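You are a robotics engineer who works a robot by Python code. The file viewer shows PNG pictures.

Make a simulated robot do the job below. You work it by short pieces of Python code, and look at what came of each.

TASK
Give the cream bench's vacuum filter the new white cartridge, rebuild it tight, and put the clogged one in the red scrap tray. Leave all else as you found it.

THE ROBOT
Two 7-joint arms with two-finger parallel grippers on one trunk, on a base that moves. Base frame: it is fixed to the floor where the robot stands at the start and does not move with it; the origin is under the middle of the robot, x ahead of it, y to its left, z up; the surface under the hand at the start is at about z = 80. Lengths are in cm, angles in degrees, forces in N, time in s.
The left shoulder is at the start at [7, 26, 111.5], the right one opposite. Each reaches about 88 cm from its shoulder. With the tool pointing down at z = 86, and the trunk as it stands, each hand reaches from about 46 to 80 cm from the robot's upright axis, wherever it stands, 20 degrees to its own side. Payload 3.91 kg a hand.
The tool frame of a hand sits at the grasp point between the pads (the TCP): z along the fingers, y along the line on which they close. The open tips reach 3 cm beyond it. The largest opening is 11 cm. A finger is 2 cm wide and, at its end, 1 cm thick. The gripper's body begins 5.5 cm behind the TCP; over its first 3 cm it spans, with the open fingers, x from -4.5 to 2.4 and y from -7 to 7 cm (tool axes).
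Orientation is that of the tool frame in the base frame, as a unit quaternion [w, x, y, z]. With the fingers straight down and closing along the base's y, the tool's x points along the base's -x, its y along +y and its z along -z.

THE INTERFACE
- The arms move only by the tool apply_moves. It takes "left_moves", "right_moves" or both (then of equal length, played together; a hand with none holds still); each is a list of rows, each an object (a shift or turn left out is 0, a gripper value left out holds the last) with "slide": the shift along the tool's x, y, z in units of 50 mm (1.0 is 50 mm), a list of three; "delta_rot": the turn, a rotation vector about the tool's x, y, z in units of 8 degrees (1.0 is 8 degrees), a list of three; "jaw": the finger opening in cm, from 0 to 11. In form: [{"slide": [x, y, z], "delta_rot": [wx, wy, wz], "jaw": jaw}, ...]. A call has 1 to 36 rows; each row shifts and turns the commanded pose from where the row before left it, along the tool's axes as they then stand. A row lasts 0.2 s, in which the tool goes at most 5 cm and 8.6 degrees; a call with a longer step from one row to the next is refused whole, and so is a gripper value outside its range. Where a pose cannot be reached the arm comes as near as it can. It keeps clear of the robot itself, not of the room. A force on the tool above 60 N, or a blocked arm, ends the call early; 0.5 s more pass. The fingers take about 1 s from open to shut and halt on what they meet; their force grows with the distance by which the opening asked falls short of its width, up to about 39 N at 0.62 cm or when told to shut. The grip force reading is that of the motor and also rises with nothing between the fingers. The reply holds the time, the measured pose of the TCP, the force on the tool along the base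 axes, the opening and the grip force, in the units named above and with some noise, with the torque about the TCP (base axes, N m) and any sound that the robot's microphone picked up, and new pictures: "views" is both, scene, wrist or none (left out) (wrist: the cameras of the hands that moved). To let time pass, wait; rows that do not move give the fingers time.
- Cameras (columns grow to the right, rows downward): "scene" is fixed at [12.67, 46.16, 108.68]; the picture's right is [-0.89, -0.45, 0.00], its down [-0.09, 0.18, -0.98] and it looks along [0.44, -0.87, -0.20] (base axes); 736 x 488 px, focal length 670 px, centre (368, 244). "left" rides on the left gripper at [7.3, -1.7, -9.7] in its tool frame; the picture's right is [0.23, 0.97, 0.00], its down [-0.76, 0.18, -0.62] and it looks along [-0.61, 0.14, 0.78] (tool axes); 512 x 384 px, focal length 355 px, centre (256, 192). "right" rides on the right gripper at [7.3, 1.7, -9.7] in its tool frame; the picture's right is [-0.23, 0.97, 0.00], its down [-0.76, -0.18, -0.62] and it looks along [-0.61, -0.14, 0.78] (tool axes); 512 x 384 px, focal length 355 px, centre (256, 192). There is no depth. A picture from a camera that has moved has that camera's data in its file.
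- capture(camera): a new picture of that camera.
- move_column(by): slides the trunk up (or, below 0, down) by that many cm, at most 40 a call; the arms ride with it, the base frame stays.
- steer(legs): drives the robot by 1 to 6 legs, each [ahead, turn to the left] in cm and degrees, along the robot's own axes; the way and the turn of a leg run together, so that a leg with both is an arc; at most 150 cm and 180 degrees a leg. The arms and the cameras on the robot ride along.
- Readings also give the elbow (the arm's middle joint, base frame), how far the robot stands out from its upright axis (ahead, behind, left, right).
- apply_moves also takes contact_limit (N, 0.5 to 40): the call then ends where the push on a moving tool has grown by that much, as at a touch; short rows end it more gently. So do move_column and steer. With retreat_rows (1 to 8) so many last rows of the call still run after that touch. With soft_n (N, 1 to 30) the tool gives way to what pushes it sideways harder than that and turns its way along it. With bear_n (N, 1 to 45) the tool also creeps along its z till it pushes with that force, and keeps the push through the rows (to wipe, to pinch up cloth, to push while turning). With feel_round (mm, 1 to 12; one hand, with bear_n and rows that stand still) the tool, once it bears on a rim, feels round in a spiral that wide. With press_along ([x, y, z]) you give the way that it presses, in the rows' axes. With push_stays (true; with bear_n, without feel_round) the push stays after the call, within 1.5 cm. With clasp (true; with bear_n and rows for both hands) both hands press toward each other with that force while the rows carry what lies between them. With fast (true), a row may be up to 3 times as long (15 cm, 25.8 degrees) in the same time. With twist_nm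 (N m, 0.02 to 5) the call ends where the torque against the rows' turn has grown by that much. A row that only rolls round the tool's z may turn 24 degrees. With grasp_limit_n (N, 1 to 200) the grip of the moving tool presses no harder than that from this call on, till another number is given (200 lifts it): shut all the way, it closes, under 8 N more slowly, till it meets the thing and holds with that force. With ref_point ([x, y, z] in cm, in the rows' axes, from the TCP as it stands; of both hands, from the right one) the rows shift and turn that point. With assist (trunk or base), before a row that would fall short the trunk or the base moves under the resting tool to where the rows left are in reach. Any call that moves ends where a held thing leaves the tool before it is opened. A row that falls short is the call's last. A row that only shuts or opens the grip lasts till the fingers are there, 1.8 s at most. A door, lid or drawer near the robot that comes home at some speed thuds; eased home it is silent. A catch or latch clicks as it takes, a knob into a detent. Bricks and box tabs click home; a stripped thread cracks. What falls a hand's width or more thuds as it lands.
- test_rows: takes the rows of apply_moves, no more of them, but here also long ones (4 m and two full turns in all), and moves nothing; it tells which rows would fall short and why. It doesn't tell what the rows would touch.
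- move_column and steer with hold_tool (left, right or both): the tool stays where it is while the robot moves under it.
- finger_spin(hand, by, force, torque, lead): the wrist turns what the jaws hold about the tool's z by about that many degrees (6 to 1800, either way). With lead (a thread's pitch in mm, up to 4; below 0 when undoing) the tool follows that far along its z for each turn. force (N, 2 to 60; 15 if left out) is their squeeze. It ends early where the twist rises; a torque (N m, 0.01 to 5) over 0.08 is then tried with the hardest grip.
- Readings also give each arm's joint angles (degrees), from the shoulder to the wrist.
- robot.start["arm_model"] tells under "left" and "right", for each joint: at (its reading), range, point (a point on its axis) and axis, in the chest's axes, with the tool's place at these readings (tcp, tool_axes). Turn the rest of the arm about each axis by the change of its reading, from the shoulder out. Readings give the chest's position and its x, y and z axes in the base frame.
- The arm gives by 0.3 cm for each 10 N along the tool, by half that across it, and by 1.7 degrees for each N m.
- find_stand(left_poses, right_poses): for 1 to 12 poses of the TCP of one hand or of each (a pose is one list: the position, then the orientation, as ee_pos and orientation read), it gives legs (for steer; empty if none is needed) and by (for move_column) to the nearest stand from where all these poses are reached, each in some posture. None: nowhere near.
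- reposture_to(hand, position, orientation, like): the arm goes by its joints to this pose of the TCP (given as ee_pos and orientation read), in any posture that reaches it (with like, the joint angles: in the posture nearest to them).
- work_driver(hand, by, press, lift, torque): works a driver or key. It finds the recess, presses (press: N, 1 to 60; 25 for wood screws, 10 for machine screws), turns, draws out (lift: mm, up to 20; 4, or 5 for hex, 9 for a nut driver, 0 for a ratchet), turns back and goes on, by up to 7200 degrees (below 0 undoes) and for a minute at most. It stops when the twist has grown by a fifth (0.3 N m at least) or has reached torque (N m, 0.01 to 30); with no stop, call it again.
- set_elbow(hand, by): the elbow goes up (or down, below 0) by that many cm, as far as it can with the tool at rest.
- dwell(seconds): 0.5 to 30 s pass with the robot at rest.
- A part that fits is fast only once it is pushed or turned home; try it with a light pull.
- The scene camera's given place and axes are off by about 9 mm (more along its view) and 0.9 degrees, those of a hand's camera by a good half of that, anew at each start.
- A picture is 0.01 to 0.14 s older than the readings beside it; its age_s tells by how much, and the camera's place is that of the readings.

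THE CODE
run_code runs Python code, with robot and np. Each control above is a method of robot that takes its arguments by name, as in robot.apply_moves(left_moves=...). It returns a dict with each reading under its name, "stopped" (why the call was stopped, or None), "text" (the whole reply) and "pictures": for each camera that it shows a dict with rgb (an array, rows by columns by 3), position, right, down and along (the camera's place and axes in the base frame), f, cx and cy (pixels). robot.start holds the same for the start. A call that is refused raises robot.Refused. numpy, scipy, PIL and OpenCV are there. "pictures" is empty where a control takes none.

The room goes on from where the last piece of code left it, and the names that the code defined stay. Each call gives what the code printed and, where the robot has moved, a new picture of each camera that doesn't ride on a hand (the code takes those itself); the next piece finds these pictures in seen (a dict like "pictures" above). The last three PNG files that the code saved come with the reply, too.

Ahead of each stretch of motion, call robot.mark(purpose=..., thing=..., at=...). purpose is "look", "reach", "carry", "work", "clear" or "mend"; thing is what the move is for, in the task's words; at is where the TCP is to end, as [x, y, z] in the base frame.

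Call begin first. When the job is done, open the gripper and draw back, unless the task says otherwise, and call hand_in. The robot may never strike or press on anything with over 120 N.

Request:
begin()

```text
The code runs in /workdir/runs/start0.
clock: 0.0
left_ee_pos: [38.33, -5.3, 108.95]
left_orientation: [0.0, 0.0, 1.0, 0.0]
left_wrist_force: [-0.6, 0.0, 0.6]
left_moment: [0.01, -0.01, 0.03]
left_grip_width: 10.98
left_gripper_force: 0.0
left_joint angles: [134.5, -5.0, -95.7, 99.8, -70.6, 41.7, -160.1]
left_elbow: [33.71, 19.69, 137.63]
right_ee_pos: [36.74, -51.2, 101.09]
right_orientation: [0.0, 0.0, 1.0, 0.0]
right_wrist_force: [-0.1, 0.0, 0.0]
right_moment: [0.04, 0.01, 0.0]
right_grip_width: 11.0
right_gripper_force: 0.1
right_joint angles: [-9.0, 124.0, 8.8, 118.7, -70.7, 28.0, 129.0]
right_elbow: [13.34, -56.86, 132.25]
trunk travel left (down, up): [-62.5, 31.5]
robot x, y, heading: [-0.0, -0.01, 0.0]
stands out: [43.5, 28.4, 32.3, 65.5]
chest position: [-0.1, -0.13, 111.5]
chest axes: [[1.0, 0.0, -0.0001], [0.0, 1.0, 0.0003], [0.0001, -0.0003, 1.0]]
at 0 s; pictures: scene
```

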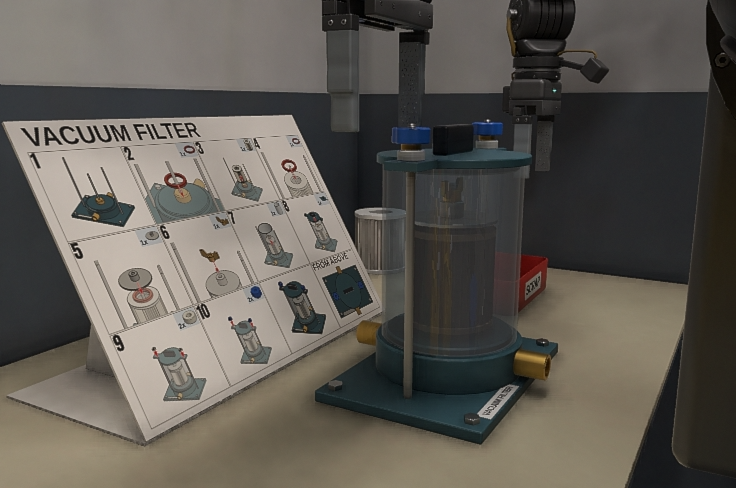

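```python
from PIL import Image
import cv2, json
print(robot.start.keys())
print(robot.start['arm_model'])
P={}
for c in ['scene','left','right']:
    r=robot.capture(camera=c)
    p=r['pictures'][c]; P[c]=p
    print(c,{k:v for k,v in p.items() if k!='rgb'})
    im=Image.fromarray(p['rgb']); im=im.resize((im.width*2,im.height*2),Image.LANCZOS); im.save(f'{c}0.png')
print(r.keys())
```

```text
dict_keys(['stopped', 'text', 'clock', 'left_ee_pos', 'left_orientation', 'left_wrist_force', 'left_moment', 'left_grip_width', 'left_gripper_force', 'left_joint angles', 'left_elbow', 'right_ee_pos', 'right_orientation', 'right_wrist_force', 'right_moment', 'right_grip_width', 'right_gripper_force', 'right_joint angles', 'right_elbow', 'trunk travel left (down, up)', 'robot x, y, heading', 'stands out', 'chest position', 'chest axes', 'pictures', 'arm_model'])
{'left': {'at': [134.47, -5.03, -95.71, 99.76, -70.55, 41.72, -160.06], 'range': [[-66.0, 170.0], [-23.0, 147.0], [-147.0, 147.0], [2.0, 144.0], [-84.0, 84.0], [-115.0, 115.0], [-172.0, 172.0]], 'point': [[6.99, 18.81, 0.0], [6.99, 26.04, 0.0], [15.05, 25.05, 7.92], [33.9, 19.66, 26.0], [33.46, -3.46, 22.3], [38.31, -5.22, 16.52], [38.3, -5.22, 11.02]], 'axis': [[0.0, -1.0, 0.0003], [-0.7006, 0.0002, 0.7135], [-0.7108, 0.0875, -0.698], [0.7034, 0.099, -0.7039], [-0.7018, 0.2543, -0.6655], [0.3408, 0.9401, -0.0002], [0.0001, 0.0002, 1.0]], 'slides': [False, False, False, False, False, False, False], 'tcp': [38.3, -5.22, -2.48], 'tool_axes': [[-1.0, -0.0002, 0.0001], [-0.0002, 1.0, -0.0002], [-0.0001, -0.0002, -1.0]]}, 'right': {'at': [-9.04, 124.0, 8.77, 118.71, -70.68, 28.01, 128.99], 'range': [[-66.0, 170.0], [-23.0, 147.0], [-147.0, 147.0], [2.0, 144.0], [-84.0, 84.0], [-115.0, 115.0], [-172.0, 172.0]], 'point': [[6.99, -18.75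, 0.01], [6.99, -25.99, 0.02], [7.98, -35.4, 6.29], [13.4, -57.09, 20.82], [34.41, -48.24, 15.51], [36.7, -51.07, 8.66], [36.7, -51.07, 3.16]], 'axis': [[0.0, -1.0, 0.0003], [-0.9876, 0.0, 0.157], [0.0878, -0.8289, 0.5524], [-0.0219, 0.5528, 0.833], [0.5553, -0.6861, 0.4699], [0.7773, 0.6291, 0.0], [0.0002, -0.0003, -1.0]], 'slides': [False, False, False, False, False, False, False], 'tcp': [36.71, -51.08, -10.34], 'tool_axes': [[-1.0, 0.0001, -0.0002], [0.0001, 1.0, -0.0003], [0.0002, -0.0003, -1.0]]}}
scene {'position': array([ 12.67,  46.16, 108.68]), 'right': array([-0.8914, -0.4533,  0.    ]), 'down': array([-0.0898,  0.1765, -0.9802]), 'along': array([ 0.4443, -0.8737, -0.198 ]), 'f': 670.4, 'cx': 368.0, 'cy': 244.0, 'age_s': 0.025}
left {'position': array([ 31.21,  -7.15, 118.77]), 'right': array([-2.268e-01,  9.739e-01, -2.000e-04]), 'down': array([0.7612, 0.1773, 0.6238]), 'along': array([ 0.6076,  0.1414, -0.7816]), 'f': 355.3, 'cx': 256.0, 'cy': 192.0, 'age_s': 0.027}
right {'position': array([ 29.59, -49.32, 110.75]), 'right': array([0.2279, 0.9737, 0.0012]), 'down': array([ 0.7618, -0.1791,  0.6226]), 'along': array([ 0.6064, -0.1409, -0.7825]), 'f': 355.3, 'cx': 256.0, 'cy': 192.0, 'age_s': 0.041}
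dict_keys(['stopped', 'text', 'taken', 'pictures'])
at 0 s; pictures: scene0.png, left0.png, right0.png
```

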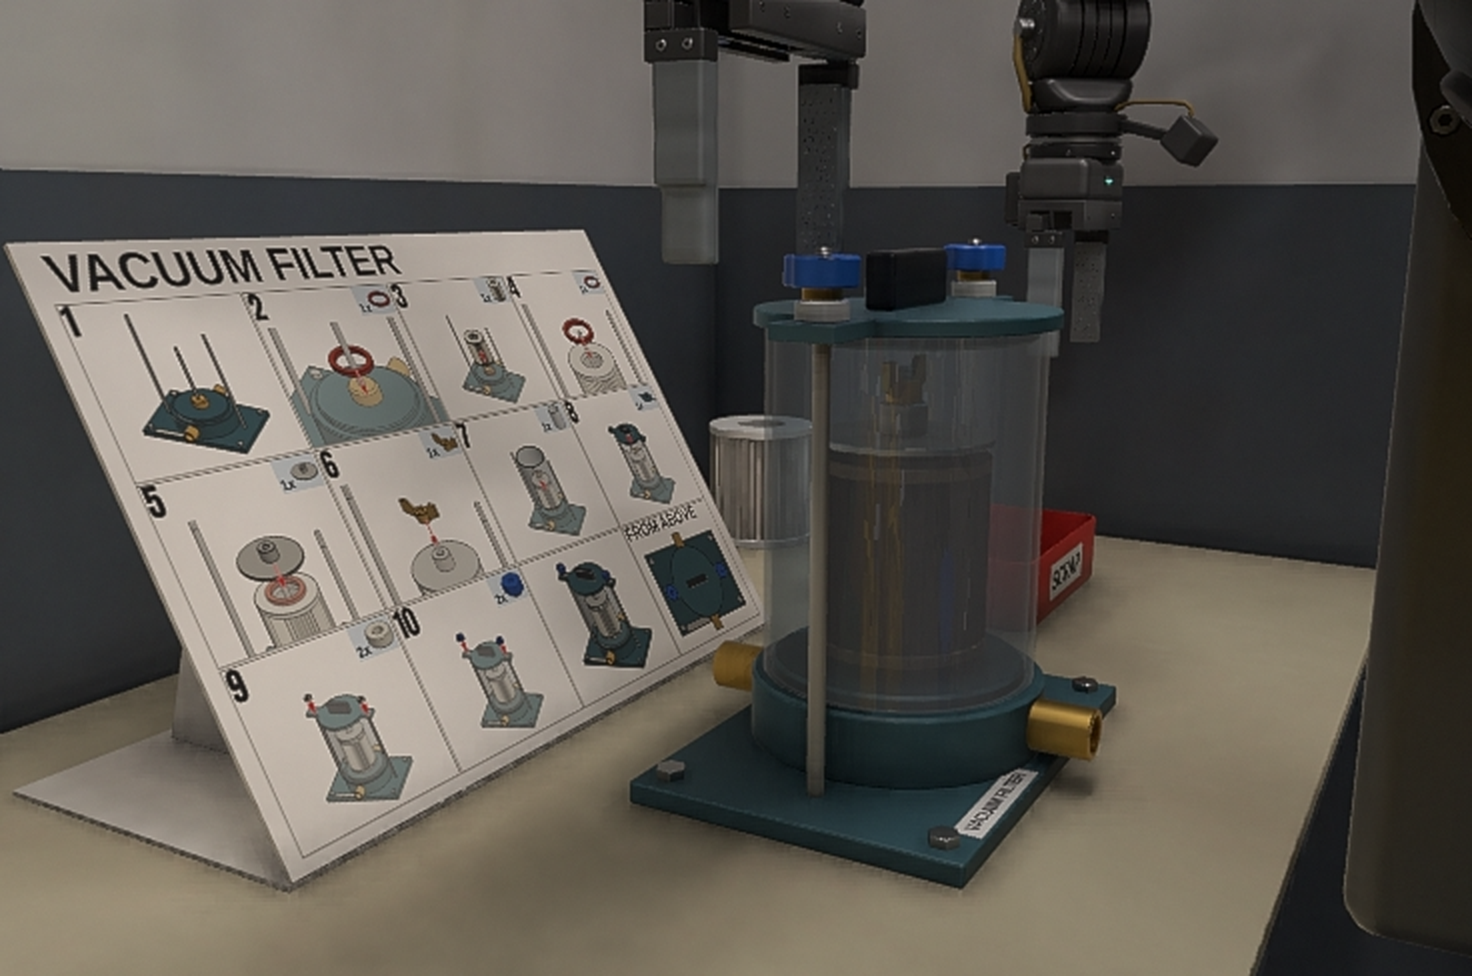

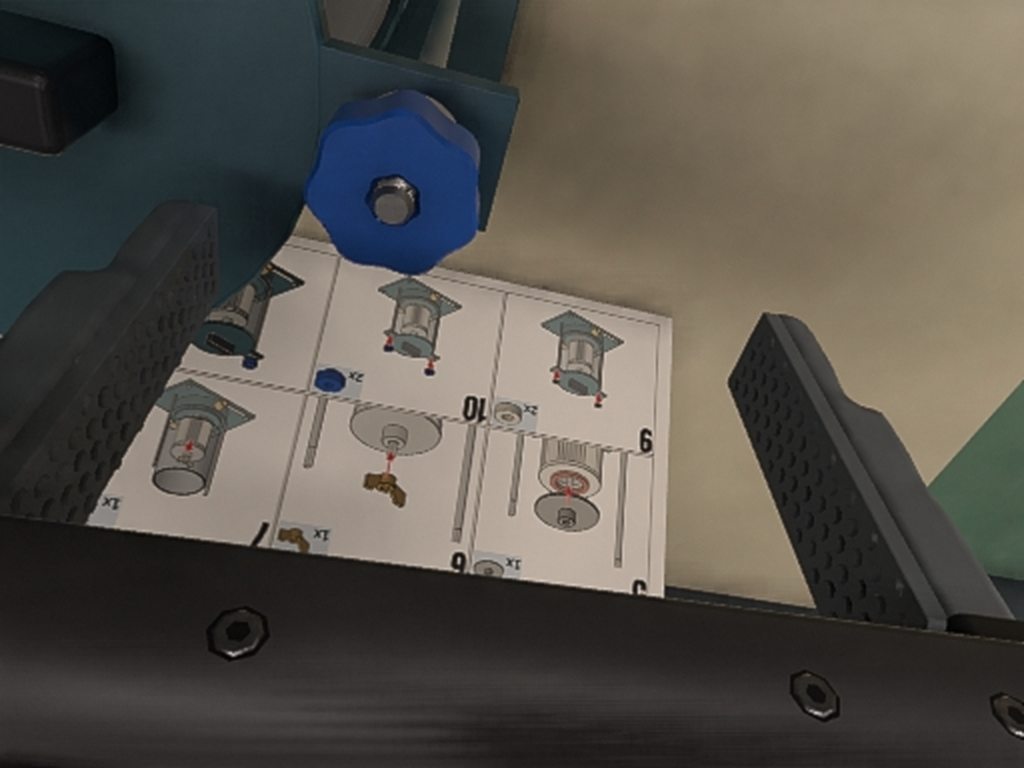

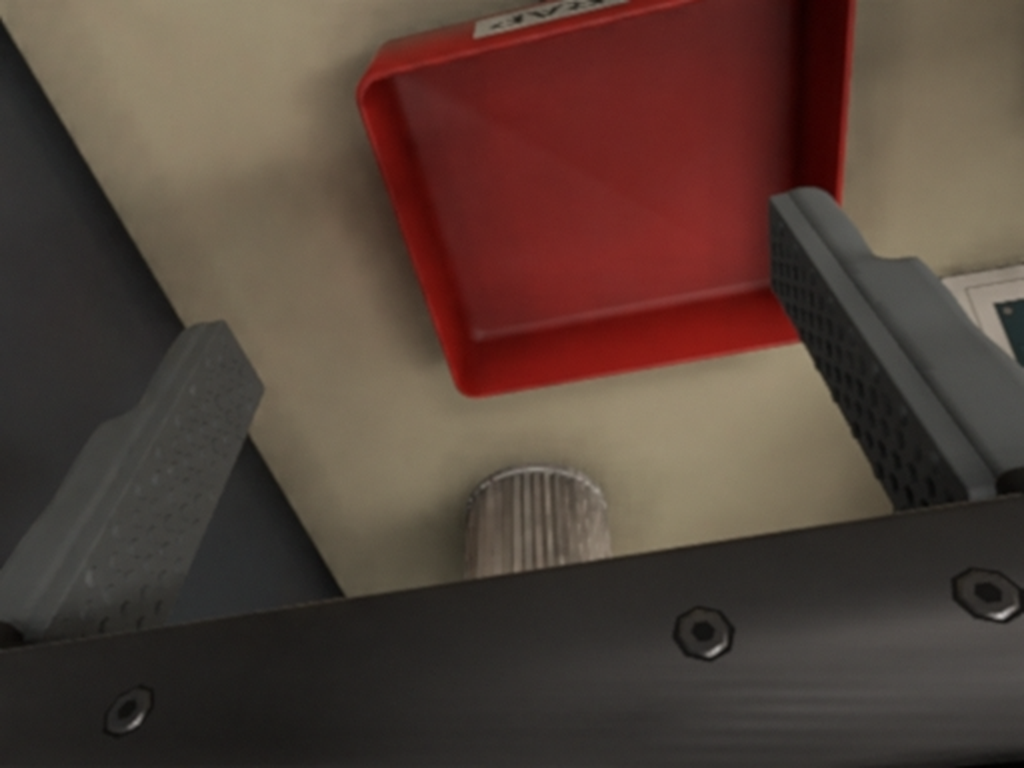

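```python
def avgcap(c,n=6):
    ims=[]
    for i in range(n):
        p=robot.capture(camera=c)['pictures'][c]; ims.append(p['rgb'].astype(float))
    p=dict(p); p['rgb']=np.clip(np.mean(ims,0),0,255).astype(np.uint8)
    return p
def crop(p,box,s,name,gain=1.0):
    a=np.clip(p['rgb'].astype(float)*gain,0,255).astype(np.uint8)
    im=Image.fromarray(a).crop(box); im=im.resize((int(im.width*s),int(im.height*s)),Image.BICUBIC); im.save(name)
S0=avgcap('scene',10)
crop(S0,(0,110,390,450),4,'board.png',1.3)
crop(S0,(300,100,570,450),4,'filt.png',1.6)
# rectify board
src=np.float32([[3,121],[291,115],[381,306],[147,441]])
dst=np.float32([[0,0],[1500,0],[1500,1200],[0,1200]])
H=cv2.getPerspectiveTransform(src,dst)
Image.fromarray(np.clip(cv2.warpPerspective(S0['rgb'],H,(1500,1200),flags=cv2.INTER_CUBIC)*1.3,0,255).astype(np.uint8)).save('rect.png')
```

```text
at 0 s; pictures: board.png, filt.png, rect.png
```

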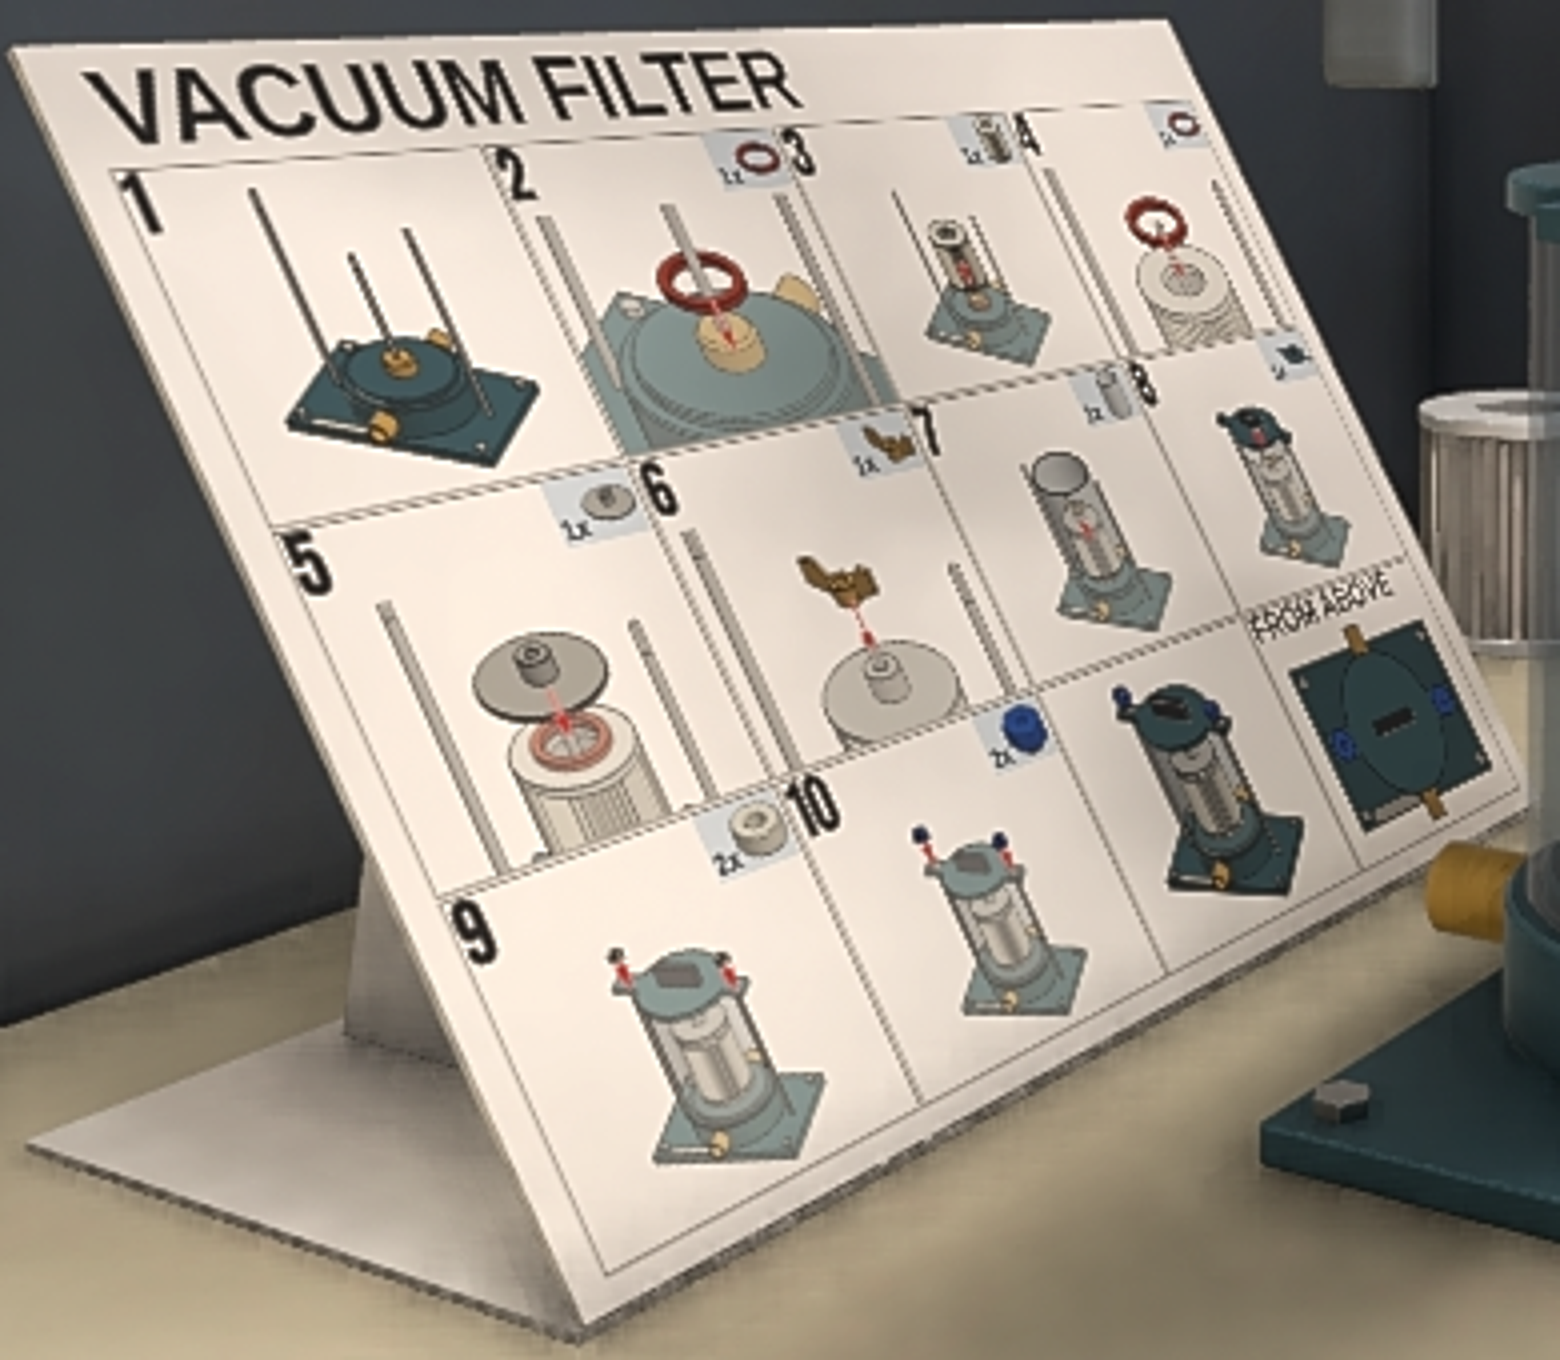

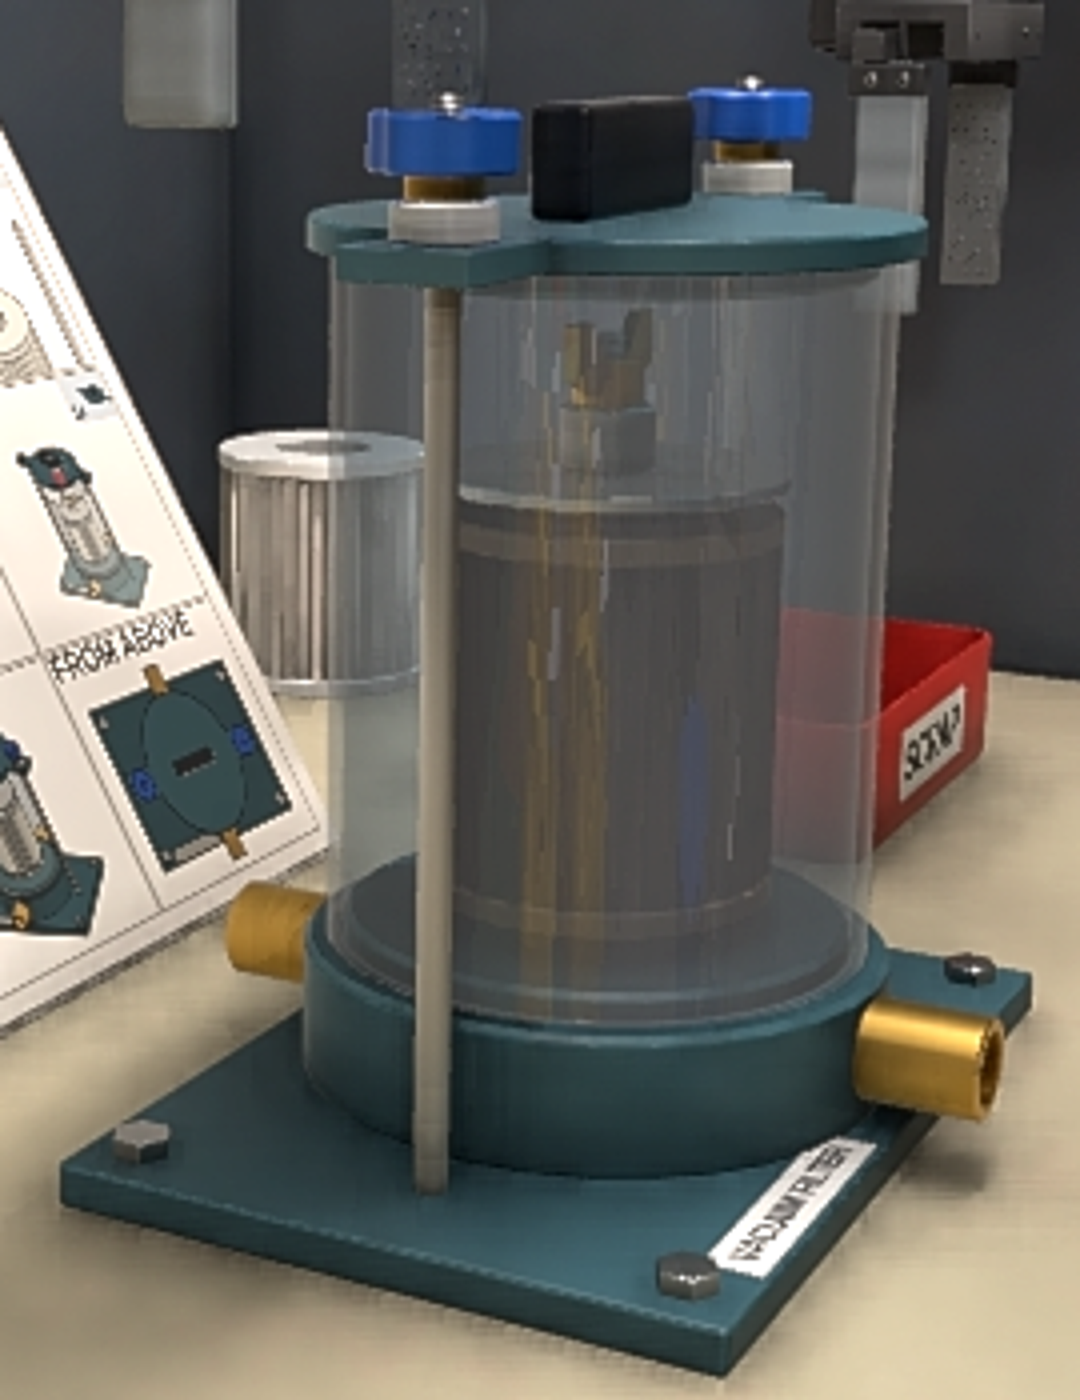

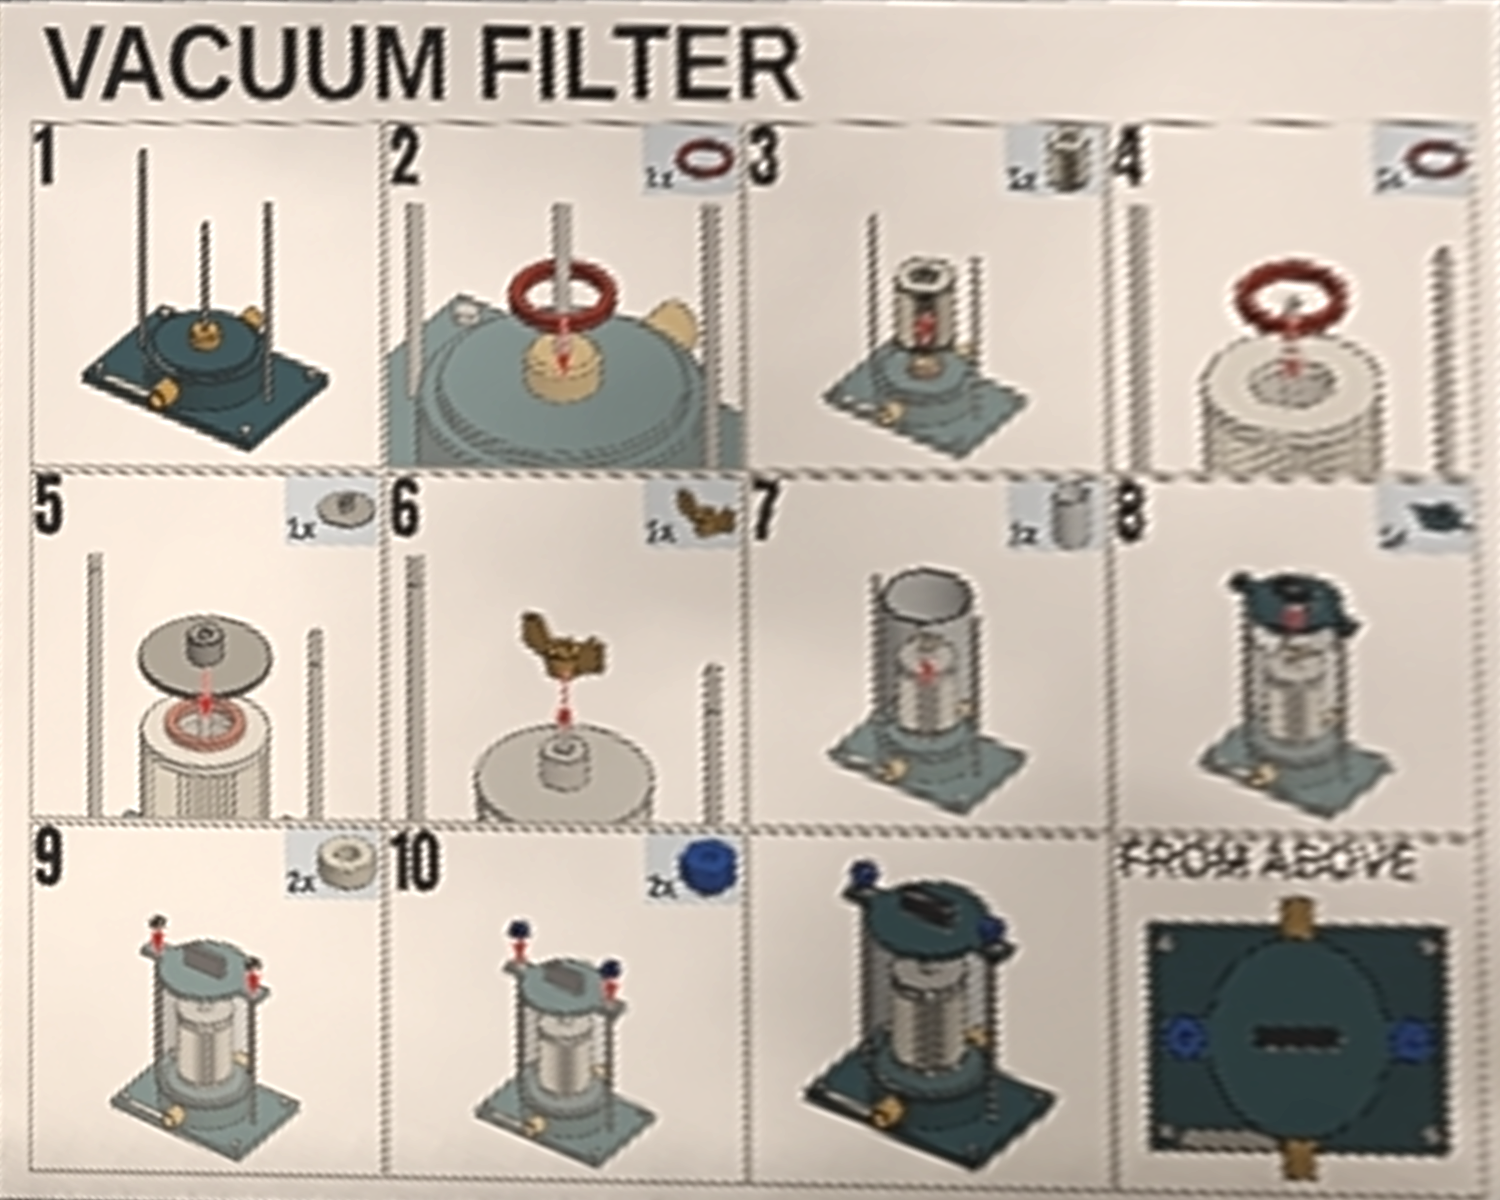

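```python
from scipy.spatial.transform import Rotation as Rot
def ray(p,u,v):
    d=np.array(p['along'])+np.array(p['right'])*(u-p['cx'])/p['f']+np.array(p['down'])*(v-p['cy'])/p['f']
    return np.array(p['position'],float),d/np.linalg.norm(d)
def onz(p,u,v,z):
    o,d=ray(p,u,v); return o+d*(z-o[2])/d[2]
def tri(*obs):
    A=np.zeros((3,3));b=np.zeros(3)
    for p,u,v in obs:
        o,d=ray(p,u,v);M=np.eye(3)-np.outer(d,d);A+=M;b+=M@o
    x=np.linalg.solve(A,b)
    return x,[np.linalg.norm(np.cross(x-ray(p,u,v)[0],ray(p,u,v)[1])) for p,u,v in obs]
def proj(p,X):
    X=np.array(X,float)-np.array(p['position']); z=X@np.array(p['along'])
    return np.array([p['cx']+p['f']*(X@np.array(p['right']))/z,p['cy']+p['f']*(X@np.array(p['down']))/z]).T
np.set_printoptions(precision=2,suppress=True)
L0=avgcap('left');R0=avgcap('right')
print('rod',tri((S0,412,124.5),(L0,197,101)))
print('board corner',tri((S0,147,441),(L0,336,159)))
for n,(u,v) in dict(pl1=(315,399),pl2=(481,443),pl3=(558,352),bc=(147,441),bfoot=(8,397),edge1=(626,487),edge2=(684,320),far1=(548,267),far2=(686,285),cart=(380,272)).items():
    print(n,onz(S0,u,v,80))
for n,(u,v) in dict(t1=(238,168),cart=(268,235),e1=(0,8),e2=(172,298),brd=(472,138)).items(): print(n,onz(R0,u,v,80))
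for n,(u,v) in dict(e1=(333,290),e2=(410,303),g1=(512,185),g2=(465,243),bc=(336,159)).items(): print(n,onz(L0,u,v,80))
for t in ([38.33,0.2,105.95],[38.33,-10.8,105.95],[36.74,-45.7,98.09],[36.74,-56.7,98.09]): print(proj(S0,t))
```

```text
rod (array([ 36.29,  -8.05, 107.45]), [np.float64(0.32238863697007236), np.float64(0.3223886369700744)])
board corner (array([52.88,  8.21, 81.26]), [np.float64(0.033846090933212225), np.float64(0.033846090933203725)])
pl1 [46.04 -7.67 80.  ]
pl2 [28.35 -6.5  80.  ]
pl3 [ 26.95 -32.31  80.  ]
bc [54.67  6.48 80.  ]
bfoot [74.05  6.03 80.  ]
edge1 [16.23 -4.85 80.  ]
edge2 [ 13.96 -52.87  80.  ]
far1 [ 37.67 -76.34  80.  ]
far2 [ 14.45 -73.69  80.  ]
cart [ 63.63 -58.8   80.  ]
t1 [ 49.85 -55.96  80.  ]
cart [ 60.3  -54.96  80.  ]
e1 [ 30.92 -70.17  80.  ]
e2 [ 69.75 -71.19  80.  ]
brd [ 51.67 -32.54  80.  ]
e1 [80.08 18.38 80.  ]
e2 [80.57 33.74 80.  ]
g1 [52.17 33.85 80.  ]
g2 [63.89 34.28 80.  ]
bc [53.64  8.75 80.  ]
[341.75 144.4 ]
[400.01 138.82]
[513.42 186.4 ]
[532.37 179.12]
at 0 s; pictures: none, as the robot has not moved
```

```python
from scipy.optimize import least_squares
AM=robot.start['arm_model']
def fk(h,q,pts=False):
    m=AM[h]; R=np.eye(3); t=np.zeros(3); out=[]
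    for i in range(7):
        p=np.array(m['point'][i]); a=np.array(m['axis'][i]); a=a/np.linalg.norm(a)
        out.append(R@p+t)
        Ri=Rot.from_rotvec(a*np.radians(q[i]-m['at'][i])).as_matrix()
        t=t+R@(p-Ri@p); R=R@Ri
    P_=R@np.array(m['tcp'])+t; Rt=R@np.array(m['tool_axes']).T
    return (P_,Rt,out) if pts else (P_,Rt)
def Rdown(yaw):  # yaw: turn about base z (ccw) from the start orientation
    return Rot.from_euler('z',yaw,degrees=True).as_matrix()@np.diag([-1.,1,-1])
def quat(R):
    x,y,z,w=Rot.from_matrix(R).as_quat(); return [w,x,y,z]
def Rq(q): return Rot.from_quat([q[1],q[2],q[3],q[0]]).as_matrix()
def ik(h,P_,R,q0,chest):
    m=AM[h]; lo,hi=np.array(m['range']).T; mid=(lo+hi)/2; half=(hi-lo)/2
    def f(q):
        p,r=fk(h,q)
        return np.r_[(p+chest-P_),Rot.from_matrix(r@R.T).as_rotvec()*30,0.15*((q-mid)/half)**4]
    s=least_squares(f,np.clip(q0,lo+.1,hi-.1),bounds=(lo,hi),max_nfev=60)
    e=np.linalg.norm(f(s.x)[:6]); return s.x,e,np.min(np.minimum(s.x-lo,hi-s.x))
for dz in (0,15,28):
  for dx in (0,-12):
    chest=np.array([dx,0,111.5+dz]); print('dz',dz,'dx',dx)
    for h,P_,yaw in [('left',(36.3,-8,108),0),('left',(36.3,-16,98),0),('left',(36.3,-16,125),0),('left',(33,8,83.2),0),('left',(42,18,83.2),0),('right',(36.3,-24,108),0),('right',(36.3,-16,96),0),('right',(36.3,-16,125),0),('right',(26,-38,83.2),0),('right',(63,-57,89),0),('right',(42,-48,90),0)]:
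        q,e,mg=ik(h,np.array(P_),Rdown(yaw),np.array(AM[h]['at']),chest)
        print('  ',h,P_,np.round(q),round(e,2),round(mg))
```

```text
dz 0 dx 0
   left (36.3, -8, 108) [ 142.  -10. -104.  101.  -53.   45. -150.] 0.0 13
   left (36.3, -16, 98) [ 121.  -23.  -96.   87.  -72.   29. -156.] 0.16 0
   left (36.3, -16, 125) [ 163.  -22. -128.   68.    2.   85. -124.] 0.0 1
   left (33, 8, 83.2) [ 107.    3. -115.  135.  -61.   -4. -143.] 0.0 9
   left (42, 18, 83.2) [ 111.   22. -125.  126.  -57.    1. -172.] 0.01 0
   right (36.3, -24, 108) [-43. 140.  78. 127. -84.  43. 172.] 3.6 0
   right (36.3, -16, 96) [-66. 147.  81. 124. -80.  26. 172.] 9.12 0
   right (36.3, -16, 125) [-25. 147.  81. 114. -84.  59. 172.] 5.83 0
   right (26, -38, 83.2) [-46. 147. -13. 144. -12. -14. 150.] 3.13 0
   right (63, -57, 89) [-66. 147.  12.  54. -38.  50. 122.] 1.1 0
   right (42, -48, 90) [-36. 125.  17. 116. -56.  15. 137.] 0.0 22
dz 0 dx -12
   left (36.3, -8, 108) [ 142.  -17. -128.   80.  -38.   57. -163.] 0.0 6
   left (36.3, -16, 98) [ 122.  -23. -113.   70.  -62.   39. -172.] 1.82 0
   left (36.3, -16, 125) [ 144.  -23. -143.   43.   36.   95. -102.] 2.77 0
   left (33, 8, 83.2) [ 109.    7. -122.  112.  -56.    7. -168.] 0.0 4
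   left (42, 18, 83.2) [ 119.    6. -147.  105.  -35.   14. -172.] 4.35 0
   right (36.3, -24, 108) [-48. 147.  72. 108. -84.  34. 162.] 0.84 0
   right (36.3, -16, 96) [-66. 147.  78. 116. -77.  19. 172.] 4.75 0
   right (36.3, -16, 125) [-35. 147.  79. 103. -84.  47. 164.] 9.83 0
   right (26, -38, 83.2) [-52. 132.  25. 131. -49.  -2. 158.] 0.0 13
   right (63, -57, 89) [-66. 147.  14.  52. -29.  46. 129.] 10.14 0
   right (42, -48, 90) [-54. 136.  29.  89. -56.  26. 129.] 0.0 11
dz 15 dx 0
   left (36.3, -8, 108) [ 121.  -14. -107.  107.  -58.   22. -147.] 0.0 9
   left (36.3, -16, 98) [  91.  -23.  -94.   85.  -84.    1. -162.] 1.07 0
   left (36.3, -16, 125) [ 148.  -22. -110.   84.  -45.   56. -149.] 0.0 1
   left (33, 8, 83.2) [  83.    3. -123.  119.  -63.  -22. -158.] 0.0 14
   left (42, 18, 83.2) [  99.    8. -147.  114.  -36.  -12. -172.] 1.7 0
   right (36.3, -24, 108) [-40. 147.  31. 137. -41.  13. 172.] 5.44 0
   right (36.3, -16, 96) [-66. 147.  42. 133. -41.  -5. 172.] 8.95 0
   right (36.3, -16, 125) [-45. 147.  84. 120. -84.  46. 172.] 6.75 0
   right (26, -38, 83.2) [  66.   68. -109.  134.  -64.  -35.  150.] 0.0 10
   right (63, -57, 89) [-66. 147.  -2.  75. -10.  30. 143.] 8.2 0
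   right (42, -48, 90) [-61. 129.  14. 109. -35.   2. 137.] 0.0 5
dz 15 dx -12
   left (36.3, -8, 108) [ 122.  -16. -122.   85.  -50.   34. -166.] 0.0 6
   left (36.3, -16, 98) [ 103.  -23. -116.   71.  -61.   20. -172.] 2.44 0
   left (36.3, -16, 125) [ 140.  -23. -122.   68.  -47.   60. -166.] 2.47 0
   left (33, 8, 83.2) [  96.   -2. -140.  100.  -40.   -2. -172.] 0.0 0
   left (42, 18, 83.2) [ 100.    3. -147.   96.  -37.    1. -172.] 6.41 0
   right (36.3, -24, 108) [-62. 147.  64. 115. -71.  17. 169.] 0.01 0
   right (36.3, -16, 96) [-66. 147.  50. 120. -49.   4. 172.] 8.53 0
   right (36.3, -16, 125) [-53. 147.  84. 112. -84.  33. 172.] 5.64 0
   right (26, -38, 83.2) [-66. 147.   2. 122. -13. -11. 153.] 4.48 0
   right (63, -57, 89) [-66. 147.   5.  68. -14.  31. 141.] 16.05 0
   right (42, -48, 90) [-66. 147.   5.  89. -18.  20. 144.] 1.45 0
dz 28 dx 0
   left (36.3, -8, 108) [ 101.  -17. -112.  102.  -63.    5. -152.] 0.0 6
   left (36.3, -16, 98) [  73.  -23. -102.   74.  -80.  -14. -172.] 1.34 0
   left (36.3, -16, 125) [ 119.  -23.  -96.   88.  -73.   27. -157.] 0.24 0
   left (33, 8, 83.2) [  72.   -2. -139.   99.  -44.  -24. -172.] 0.0 0
   left (42, 18, 83.2) [  81.    3. -147.   97.  -38.  -18. -172.] 5.14 0
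   right (36.3, -24, 108) [-66. 147.  35. 134. -42.  -9. 172.] 4.02 0
   right (36.3, -16, 96) [-66. 147.  28. 134. -28. -13. 170.] 14.83 0
   right (36.3, -16, 125) [-66. 147.  84. 123. -82.  27. 172.] 9.03 0
   right (26, -38, 83.2) [ 16.  60. -63. 111. -57. -42. 119.] 0.0 27
   right (63, -57, 89) [-66. 142.  -1.  85. -10.  16. 140.] 18.0 0
   right (42, -48, 90) [-66. 133.  -0. 108. -14.  -2. 136.] 8.9 0
dz 28 dx -12
   left (36.3, -8, 108) [ 104.  -18. -124.   80.  -54.   19. -170.] 0.0 2
   left (36.3, -16, 98) [  89.  -23. -126.   68.  -51.   10. -172.] 4.38 0
   left (36.3, -16, 125) [ 121.  -23. -113.   70.  -62.   38. -172.] 1.81 0
   left (33, 8, 83.2) [  80.   -8. -147.   84.  -36.   -6. -172.] 2.94 0
   left (42, 18, 83.2) [  83.    0. -147.   82.  -38.   -5. -172.] 9.69 0
   right (36.3, -24, 108) [-66. 147.  43. 117. -48.   3. 167.] 3.92 0
   right (36.3, -16, 96) [-66. 147.  32. 121. -30.  -4. 165.] 15.94 0
   right (36.3, -16, 125) [-66. 147.  80. 115. -78.  19. 172.] 4.68 0
   right (26, -38, 83.2) [-66. 137.   0. 120. -11. -10. 141.] 16.81 0
   right (63, -57, 89) [-66. 147.   0.  78.  -8.  19. 144.] 24.6 0
   right (42, -48, 90) [-66. 145.  -0.  98. -10.   9. 145.] 12.61 0
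at 0 s; pictures: none, as the robot has not moved
```

```python
import time
def ik6(h,P_,q0,chest,w=0.3):
    m=AM[h]; lo,hi=np.array(m['range']).T[:,:6]; mid=(lo+hi)/2; half=(hi-lo)/2
    def f(q):
        p,r=fk(h,np.r_[q,0])
        return np.r_[(p+chest-P_),r[:2,2]*30,(r[2,2]+1)*30,w*((q-mid)/half)**4]
    s=least_squares(f,np.clip(q0[:6],lo+.1,hi-.1),bounds=(lo,hi),max_nfev=40)
    e=np.linalg.norm(f(s.x)[:6]); p,r,pts=fk(h,np.r_[s.x,0],True)
    yaw0=np.degrees(np.arctan2(-r[1,0],-r[0,0]))
    return s.x,e,np.min(np.minimum(s.x-lo,hi-s.x)),yaw0,pts[3]+chest
t=time.time()
seeds=[np.array([100,10,-100,100,-60,20]),np.array([-9,124,9,119,-70,28]),np.array([20,60,-60,110,-57,-40])]
for dz,dx,dy in ((0,0,0),(15,0,0),(28,0,0),(10,-12,0),(10,-12,-14)):
    chest=np.array([dx,dy,111.5+dz]); print('dz',dz,'dx',dx,dy)
    for h,P_ in [('left',(36.3,-8,108)),('left',(36.3,-16,98)),('left',(36.3,-16,125)),('left',(33,8,83.2)),('left',(42,18,83.2)),('right',(36.3,-24,108)),('right',(36.3,-16,96)),('right',(36.3,-16,125)),('right',(26,-38,83.2)),('right',(63,-57,89)),('right',(42,-48,90))]:
        res=[ik6(h,np.array(P_),s,chest) for s in seeds]
        print('  ',h,P_,' | '.join(f"{np.round(q).astype(int)} m{mg:.0f} y{y0:.0f}" if e<0.1 else 'X' for q,e,mg,y0,el in res))
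print(time.time()-t)
```

```text
dz 0 dx 0 0
   left (36.3, -8, 108) [ 139   -9 -101  101  -59   44] m14 y152 | X | [ 139   -9 -101  101  -59   44] m14 y152
   left (36.3, -16, 98) X | X | X
   left (36.3, -16, 125) [ 164  -23 -125   67  -13   85] m0 y135 | X | [ 164  -23 -125   67  -13   85] m0 y135
   left (33, 8, 83.2) [ 107    3 -115  135  -61   -4] m9 y143 | X | [ 107    3 -115  135  -61   -4] m9 y143
   left (42, 18, 83.2) [ 107   24 -119  125  -63    0] m19 y172 | X | [ 107   24 -119  125  -63    0] m19 y172
   right (36.3, -24, 108) [ 147   37 -113  134  -68   41] m10 y-174 | [-31 143  64 134 -65  41] m4 y-174 | [ 147   37 -113  134  -68   41] m10 y-174
   right (36.3, -16, 96) [ 127   23 -112  139  -60   18] m5 y-156 | X | [ 127   23 -112  139  -60   18] m5 y-156
   right (36.3, -16, 125) [ 166   18 -119  106  -72   68] m4 y170 | X | [ 166   18 -119  106  -72   68] m4 y170
   right (26, -38, 83.2) X | X | X
   right (63, -57, 89) X | X | X
   right (42, -48, 90) [ 129   66 -133  114  -78   11] m6 y133 | [-36 126  16 116 -55  15] m21 y137 | [ 129   66 -133  114  -78   11] m6 y133
dz 15 dx 0 0
   left (36.3, -8, 108) [ 120  -13 -105  107  -60   21] m10 y148 | X | [ 120  -13 -105  107  -60   21] m10 y148
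   left (36.3, -16, 98) X | X | X
   left (36.3, -16, 125) [ 144  -22 -104   82  -57   54] m1 y156 | X | [ 144  -22 -104   82  -57   54] m1 y156
   left (33, 8, 83.2) [  82    4 -122  119  -65  -22] m19 y158 | X | [  82    4 -122  119  -65  -22] m19 y158
   left (42, 18, 83.2) [  83   24 -117  111  -63  -17] m21 y-174 | X | [  83   24 -117  111  -63  -17] m21 y-174
   right (36.3, -24, 108) [ 126   35 -120  143  -63   12] m1 y-167 | [-52 146  57 142 -60  11] m1 y-168 | [ 126   35 -120  143  -63   12] m1 y-167
   right (36.3, -16, 96) [ 104   19 -120  135  -63   -8] m9 y-159 | X | [ 104   19 -120  135  -63   -8] m9 y-159
   right (36.3, -16, 125) [ 145   26 -106  129  -64   43] m15 y-164 | X | [ 145   26 -106  129  -64   43] m15 y-164
   right (26, -38, 83.2) [  66   68 -109  134  -64  -34] m10 y150 | [  66   68 -109  134  -64  -34] m10 y150 | [  66   68 -109  134  -64  -34] m10 y150
   right (63, -57, 89) X | X | [ 58  30  15  25 -43 -88] m23 y10
   right (42, -48, 90) [  91   68 -114  106  -68   -6] m16 y127 | [-61 130  13 109 -34   2] m5 y137 | [  91   68 -114  106  -68   -6] m16 y127
dz 28 dx 0 0
   left (36.3, -8, 108) [  99  -16 -111  102  -65    4] m7 y152 | X | [  99  -16 -111  102  -65    4] m7 y152
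   left (36.3, -16, 98) X | X | X
   left (36.3, -16, 125) X | X | X
   left (33, 8, 83.2) [  59    9 -114   96  -64  -34] m20 y-176 | [  56   10 -110   96  -67  -35] m17 y-174 | [  59    9 -114   96  -64  -34] m20 y-176
   left (42, 18, 83.2) [  60   24 -106   89  -60  -27] m24 y-152 | X | [  60   24 -106   89  -60  -27] m24 y-152
   right (36.3, -24, 108) [ 102   34 -122  137  -65  -11] m7 y-172 | X | [ 102   34 -122  137  -65  -11] m7 y-172
   right (36.3, -16, 96) [  82   20 -120  120  -64  -23] m20 y-173 | X | [  82   20 -120  120  -64  -23] m20 y-173
   right (36.3, -16, 125) [ 129   23 -112  138  -60   20] m6 y-156 | X | [ 129   23 -112  138  -60   20] m6 y-156
   right (26, -38, 83.2) [ 29  61 -82 111 -50 -40] m33 y123 | [ 17  60 -64 111 -57 -42] m27 y119 | [ 29  61 -82 111 -50 -40] m33 y123
   right (63, -57, 89) X | X | X
   right (42, -48, 90) [ 61  62 -96  90 -58 -13] m26 y115 | X | [ 61  62 -96  90 -58 -13] m26 y115
dz 10 dx -12 0
   left (36.3, -8, 108) [ 123  -14 -114   82  -62   36] m9 y172 | X | [ 123  -14 -114   82  -62   36] m9 y172
   left (36.3, -16, 98) X | X | X
   left (36.3, -16, 125) X | X | X
   left (33, 8, 83.2) [  91    8 -118  103  -63   -5] m21 y176 | X | [  91    8 -118  103  -63   -5] m21 y176
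   left (42, 18, 83.2) [  90   20 -117   89  -63    1] m21 y-159 | X | [  90   20 -117   89  -63    1] m21 y-159
   right (36.3, -24, 108) [ 128   31 -123  114  -66   25] m18 y169 | [-57 147  66 114 -74  23] m0 y168 | [ 128   31 -123  114  -66   25] m18 y169
   right (36.3, -16, 96) [ 110   20 -119  112  -63   10] m21 y179 | X | [ 110   20 -119  112  -63   10] m21 y179
   right (36.3, -16, 125) [ 147   15 -125   98  -67   52] m17 y166 | X | [ 147   15 -125   98  -67   52] m17 y166
   right (26, -38, 83.2) [  88   59 -116  122  -67  -15] m17 y150 | [-66 145   9 123 -23 -11] m0 y155 | [  88   59 -116  122  -67  -15] m17 y150
   right (63, -57, 89) X | X | X
   right (42, -48, 90) [ 100   52 -121   82  -69    9] m15 y120 | [-65 139  24  87 -42  21] m1 y134 | [ 100   52 -121   82  -69    9] m15 y120
dz 10 dx -12 -14
   left (36.3, -8, 108) [ 125    7 -116  104  -61   29] m23 y173 | X | [ 125    7 -116  104  -61   29] m23 y173
   left (36.3, -16, 98) [ 111   -5 -115   93  -62   19] m18 y171 | X | [ 111   -5 -115   93  -62   19] m18 y171
   left (36.3, -16, 125) [ 144   -8 -120   79  -62   60] m15 y-178 | X | [ 144   -8 -120   79  -62   60] m15 y-178
   left (33, 8, 83.2) [  91   30 -118  112  -64   -9] m20 y-170 | X | [  91   30 -118  112  -64   -9] m20 y-170
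   left (42, 18, 83.2) [  90   37 -116   90  -64    0] m20 y-142 | X | [  90   37 -116   90  -64    0] m20 y-142
   right (36.3, -24, 108) [ 125   12 -117  108  -62   28] m22 y-176 | X | [ 125   12 -117  108  -62   28] m22 y-176
   right (36.3, -16, 96) [ 109    0 -116   98  -62   15] m22 y-172 | X | [ 109    0 -116   98  -62   15] m22 y-172
   right (36.3, -16, 125) [ 145   -2 -120   85  -63   57] m21 y176 | X | [ 145   -2 -120   85  -63   57] m21 y176
   right (26, -38, 83.2) [  90   34 -120  127  -65  -18] m17 y178 | X | [  90   34 -120  127  -65  -18] m17 y178
   right (63, -57, 89) X | X | X
   right (42, -48, 90) [ 101   40 -120   95  -66    6] m18 y144 | X | [ 101   40 -120   95  -66    6] m18 y144
9.746366739273071
at 0 s; pictures: none, as the robot has not moved
```

```python
st=robot.start
def pose(r,h): return np.array(r[h+'_ee_pos'],float),Rq(r[h+'_orientation'])
for h,p in (('left',L0),('right',R0)):
    T,R=pose(st,h)
    print(h,'cam in tool',R.T@(p['position']-T),R.T@p['right'],R.T@p['down'],R.T@p['along'])
    for y in (-5.5,5.5):
        for x in (1,-1): print(h,x,y,proj(p,T+R@np.array([x,y,3])))
def mosaic(items,name,s=6,gain=1.5,cols=None):
    tiles=[]
    for p,(u,v),w in items:
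        u0,v0=int(round(u-w)),int(round(v-w))
        a=np.clip(p['rgb'].astype(float)*gain,0,255).astype(np.uint8)
        im=Image.fromarray(a).crop((u0,v0,u0+2*w,v0+2*w)).resize((2*w*s,2*w*s),Image.BICUBIC)
        a=np.array(im)
        for k in range((u0+9)//10*10,u0+2*w,10):
            x=int((k-u0)*s); cv2.line(a,(x,0),(x,8),(255,255,0),1); cv2.putText(a,str(k),(x-12,20),0,0.38,(255,255,0),1)
            for m in range((v0+9)//10*10,v0+2*w,10): cv2.circle(a,(x,int((m-v0)*s)),1,(0,255,255),-1)
        for k in range((v0+9)//10*10,v0+2*w,10):
            y=int((k-v0)*s); cv2.line(a,(0,y),(8,y),(255,255,0),1); cv2.putText(a,str(k),(10,y+4),0,0.38,(255,255,0),1)
        tiles.append(a)
    cols=cols or len(tiles)
    hh=max(t.shape[0] for t in tiles); rows=(len(tiles)+cols-1)//cols
    out=np.zeros((rows*(hh+4),cols*(hh+4),3),np.uint8)
    for i,t in enumerate(tiles): out[(i//cols)*(hh+4):(i//cols)*(hh+4)+t.shape[0],(i%cols)*(hh+4):(i%cols)*(hh+4)+t.shape[1]]=t
    Image.fromarray(out).save(name)
mosaic([(L0,(100,125),40),(L0,(385,178),40),(R0,(112,182),40),(R0,(400,118),40)],'m.png',s=8,gain=2.0,cols=2)
mosaic([(S0,(345,115),32),(S0,(412,130),32),(S0,(532,160),32),(S0,(487,130),32)],'m2.png',s=10,gain=1.7,cols=2)
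```

```text
left cam in tool [ 7.12 -1.85 -9.82] [0.23 0.97 0.  ] [-0.76  0.18 -0.62] [-0.61  0.14  0.78]
left 1 -5.5 [123.25  84.9 ]
left -1 -5.5 [123.26 131.38]
left 1 5.5 [394.79 143.06]
left -1 5.5 [374.17 180.6 ]
right cam in tool [ 7.15  1.88 -9.66] [-0.23  0.97 -0.  ] [-0.76 -0.18 -0.62] [-0.61 -0.14  0.78]
right 1 -5.5 [115.59 146.6 ]
right -1 -5.5 [136.5  184.14]
right 1 5.5 [388.94  87.91]
right -1 5.5 [388.99 134.47]
at 0 s; pictures: m.png, m2.png
```

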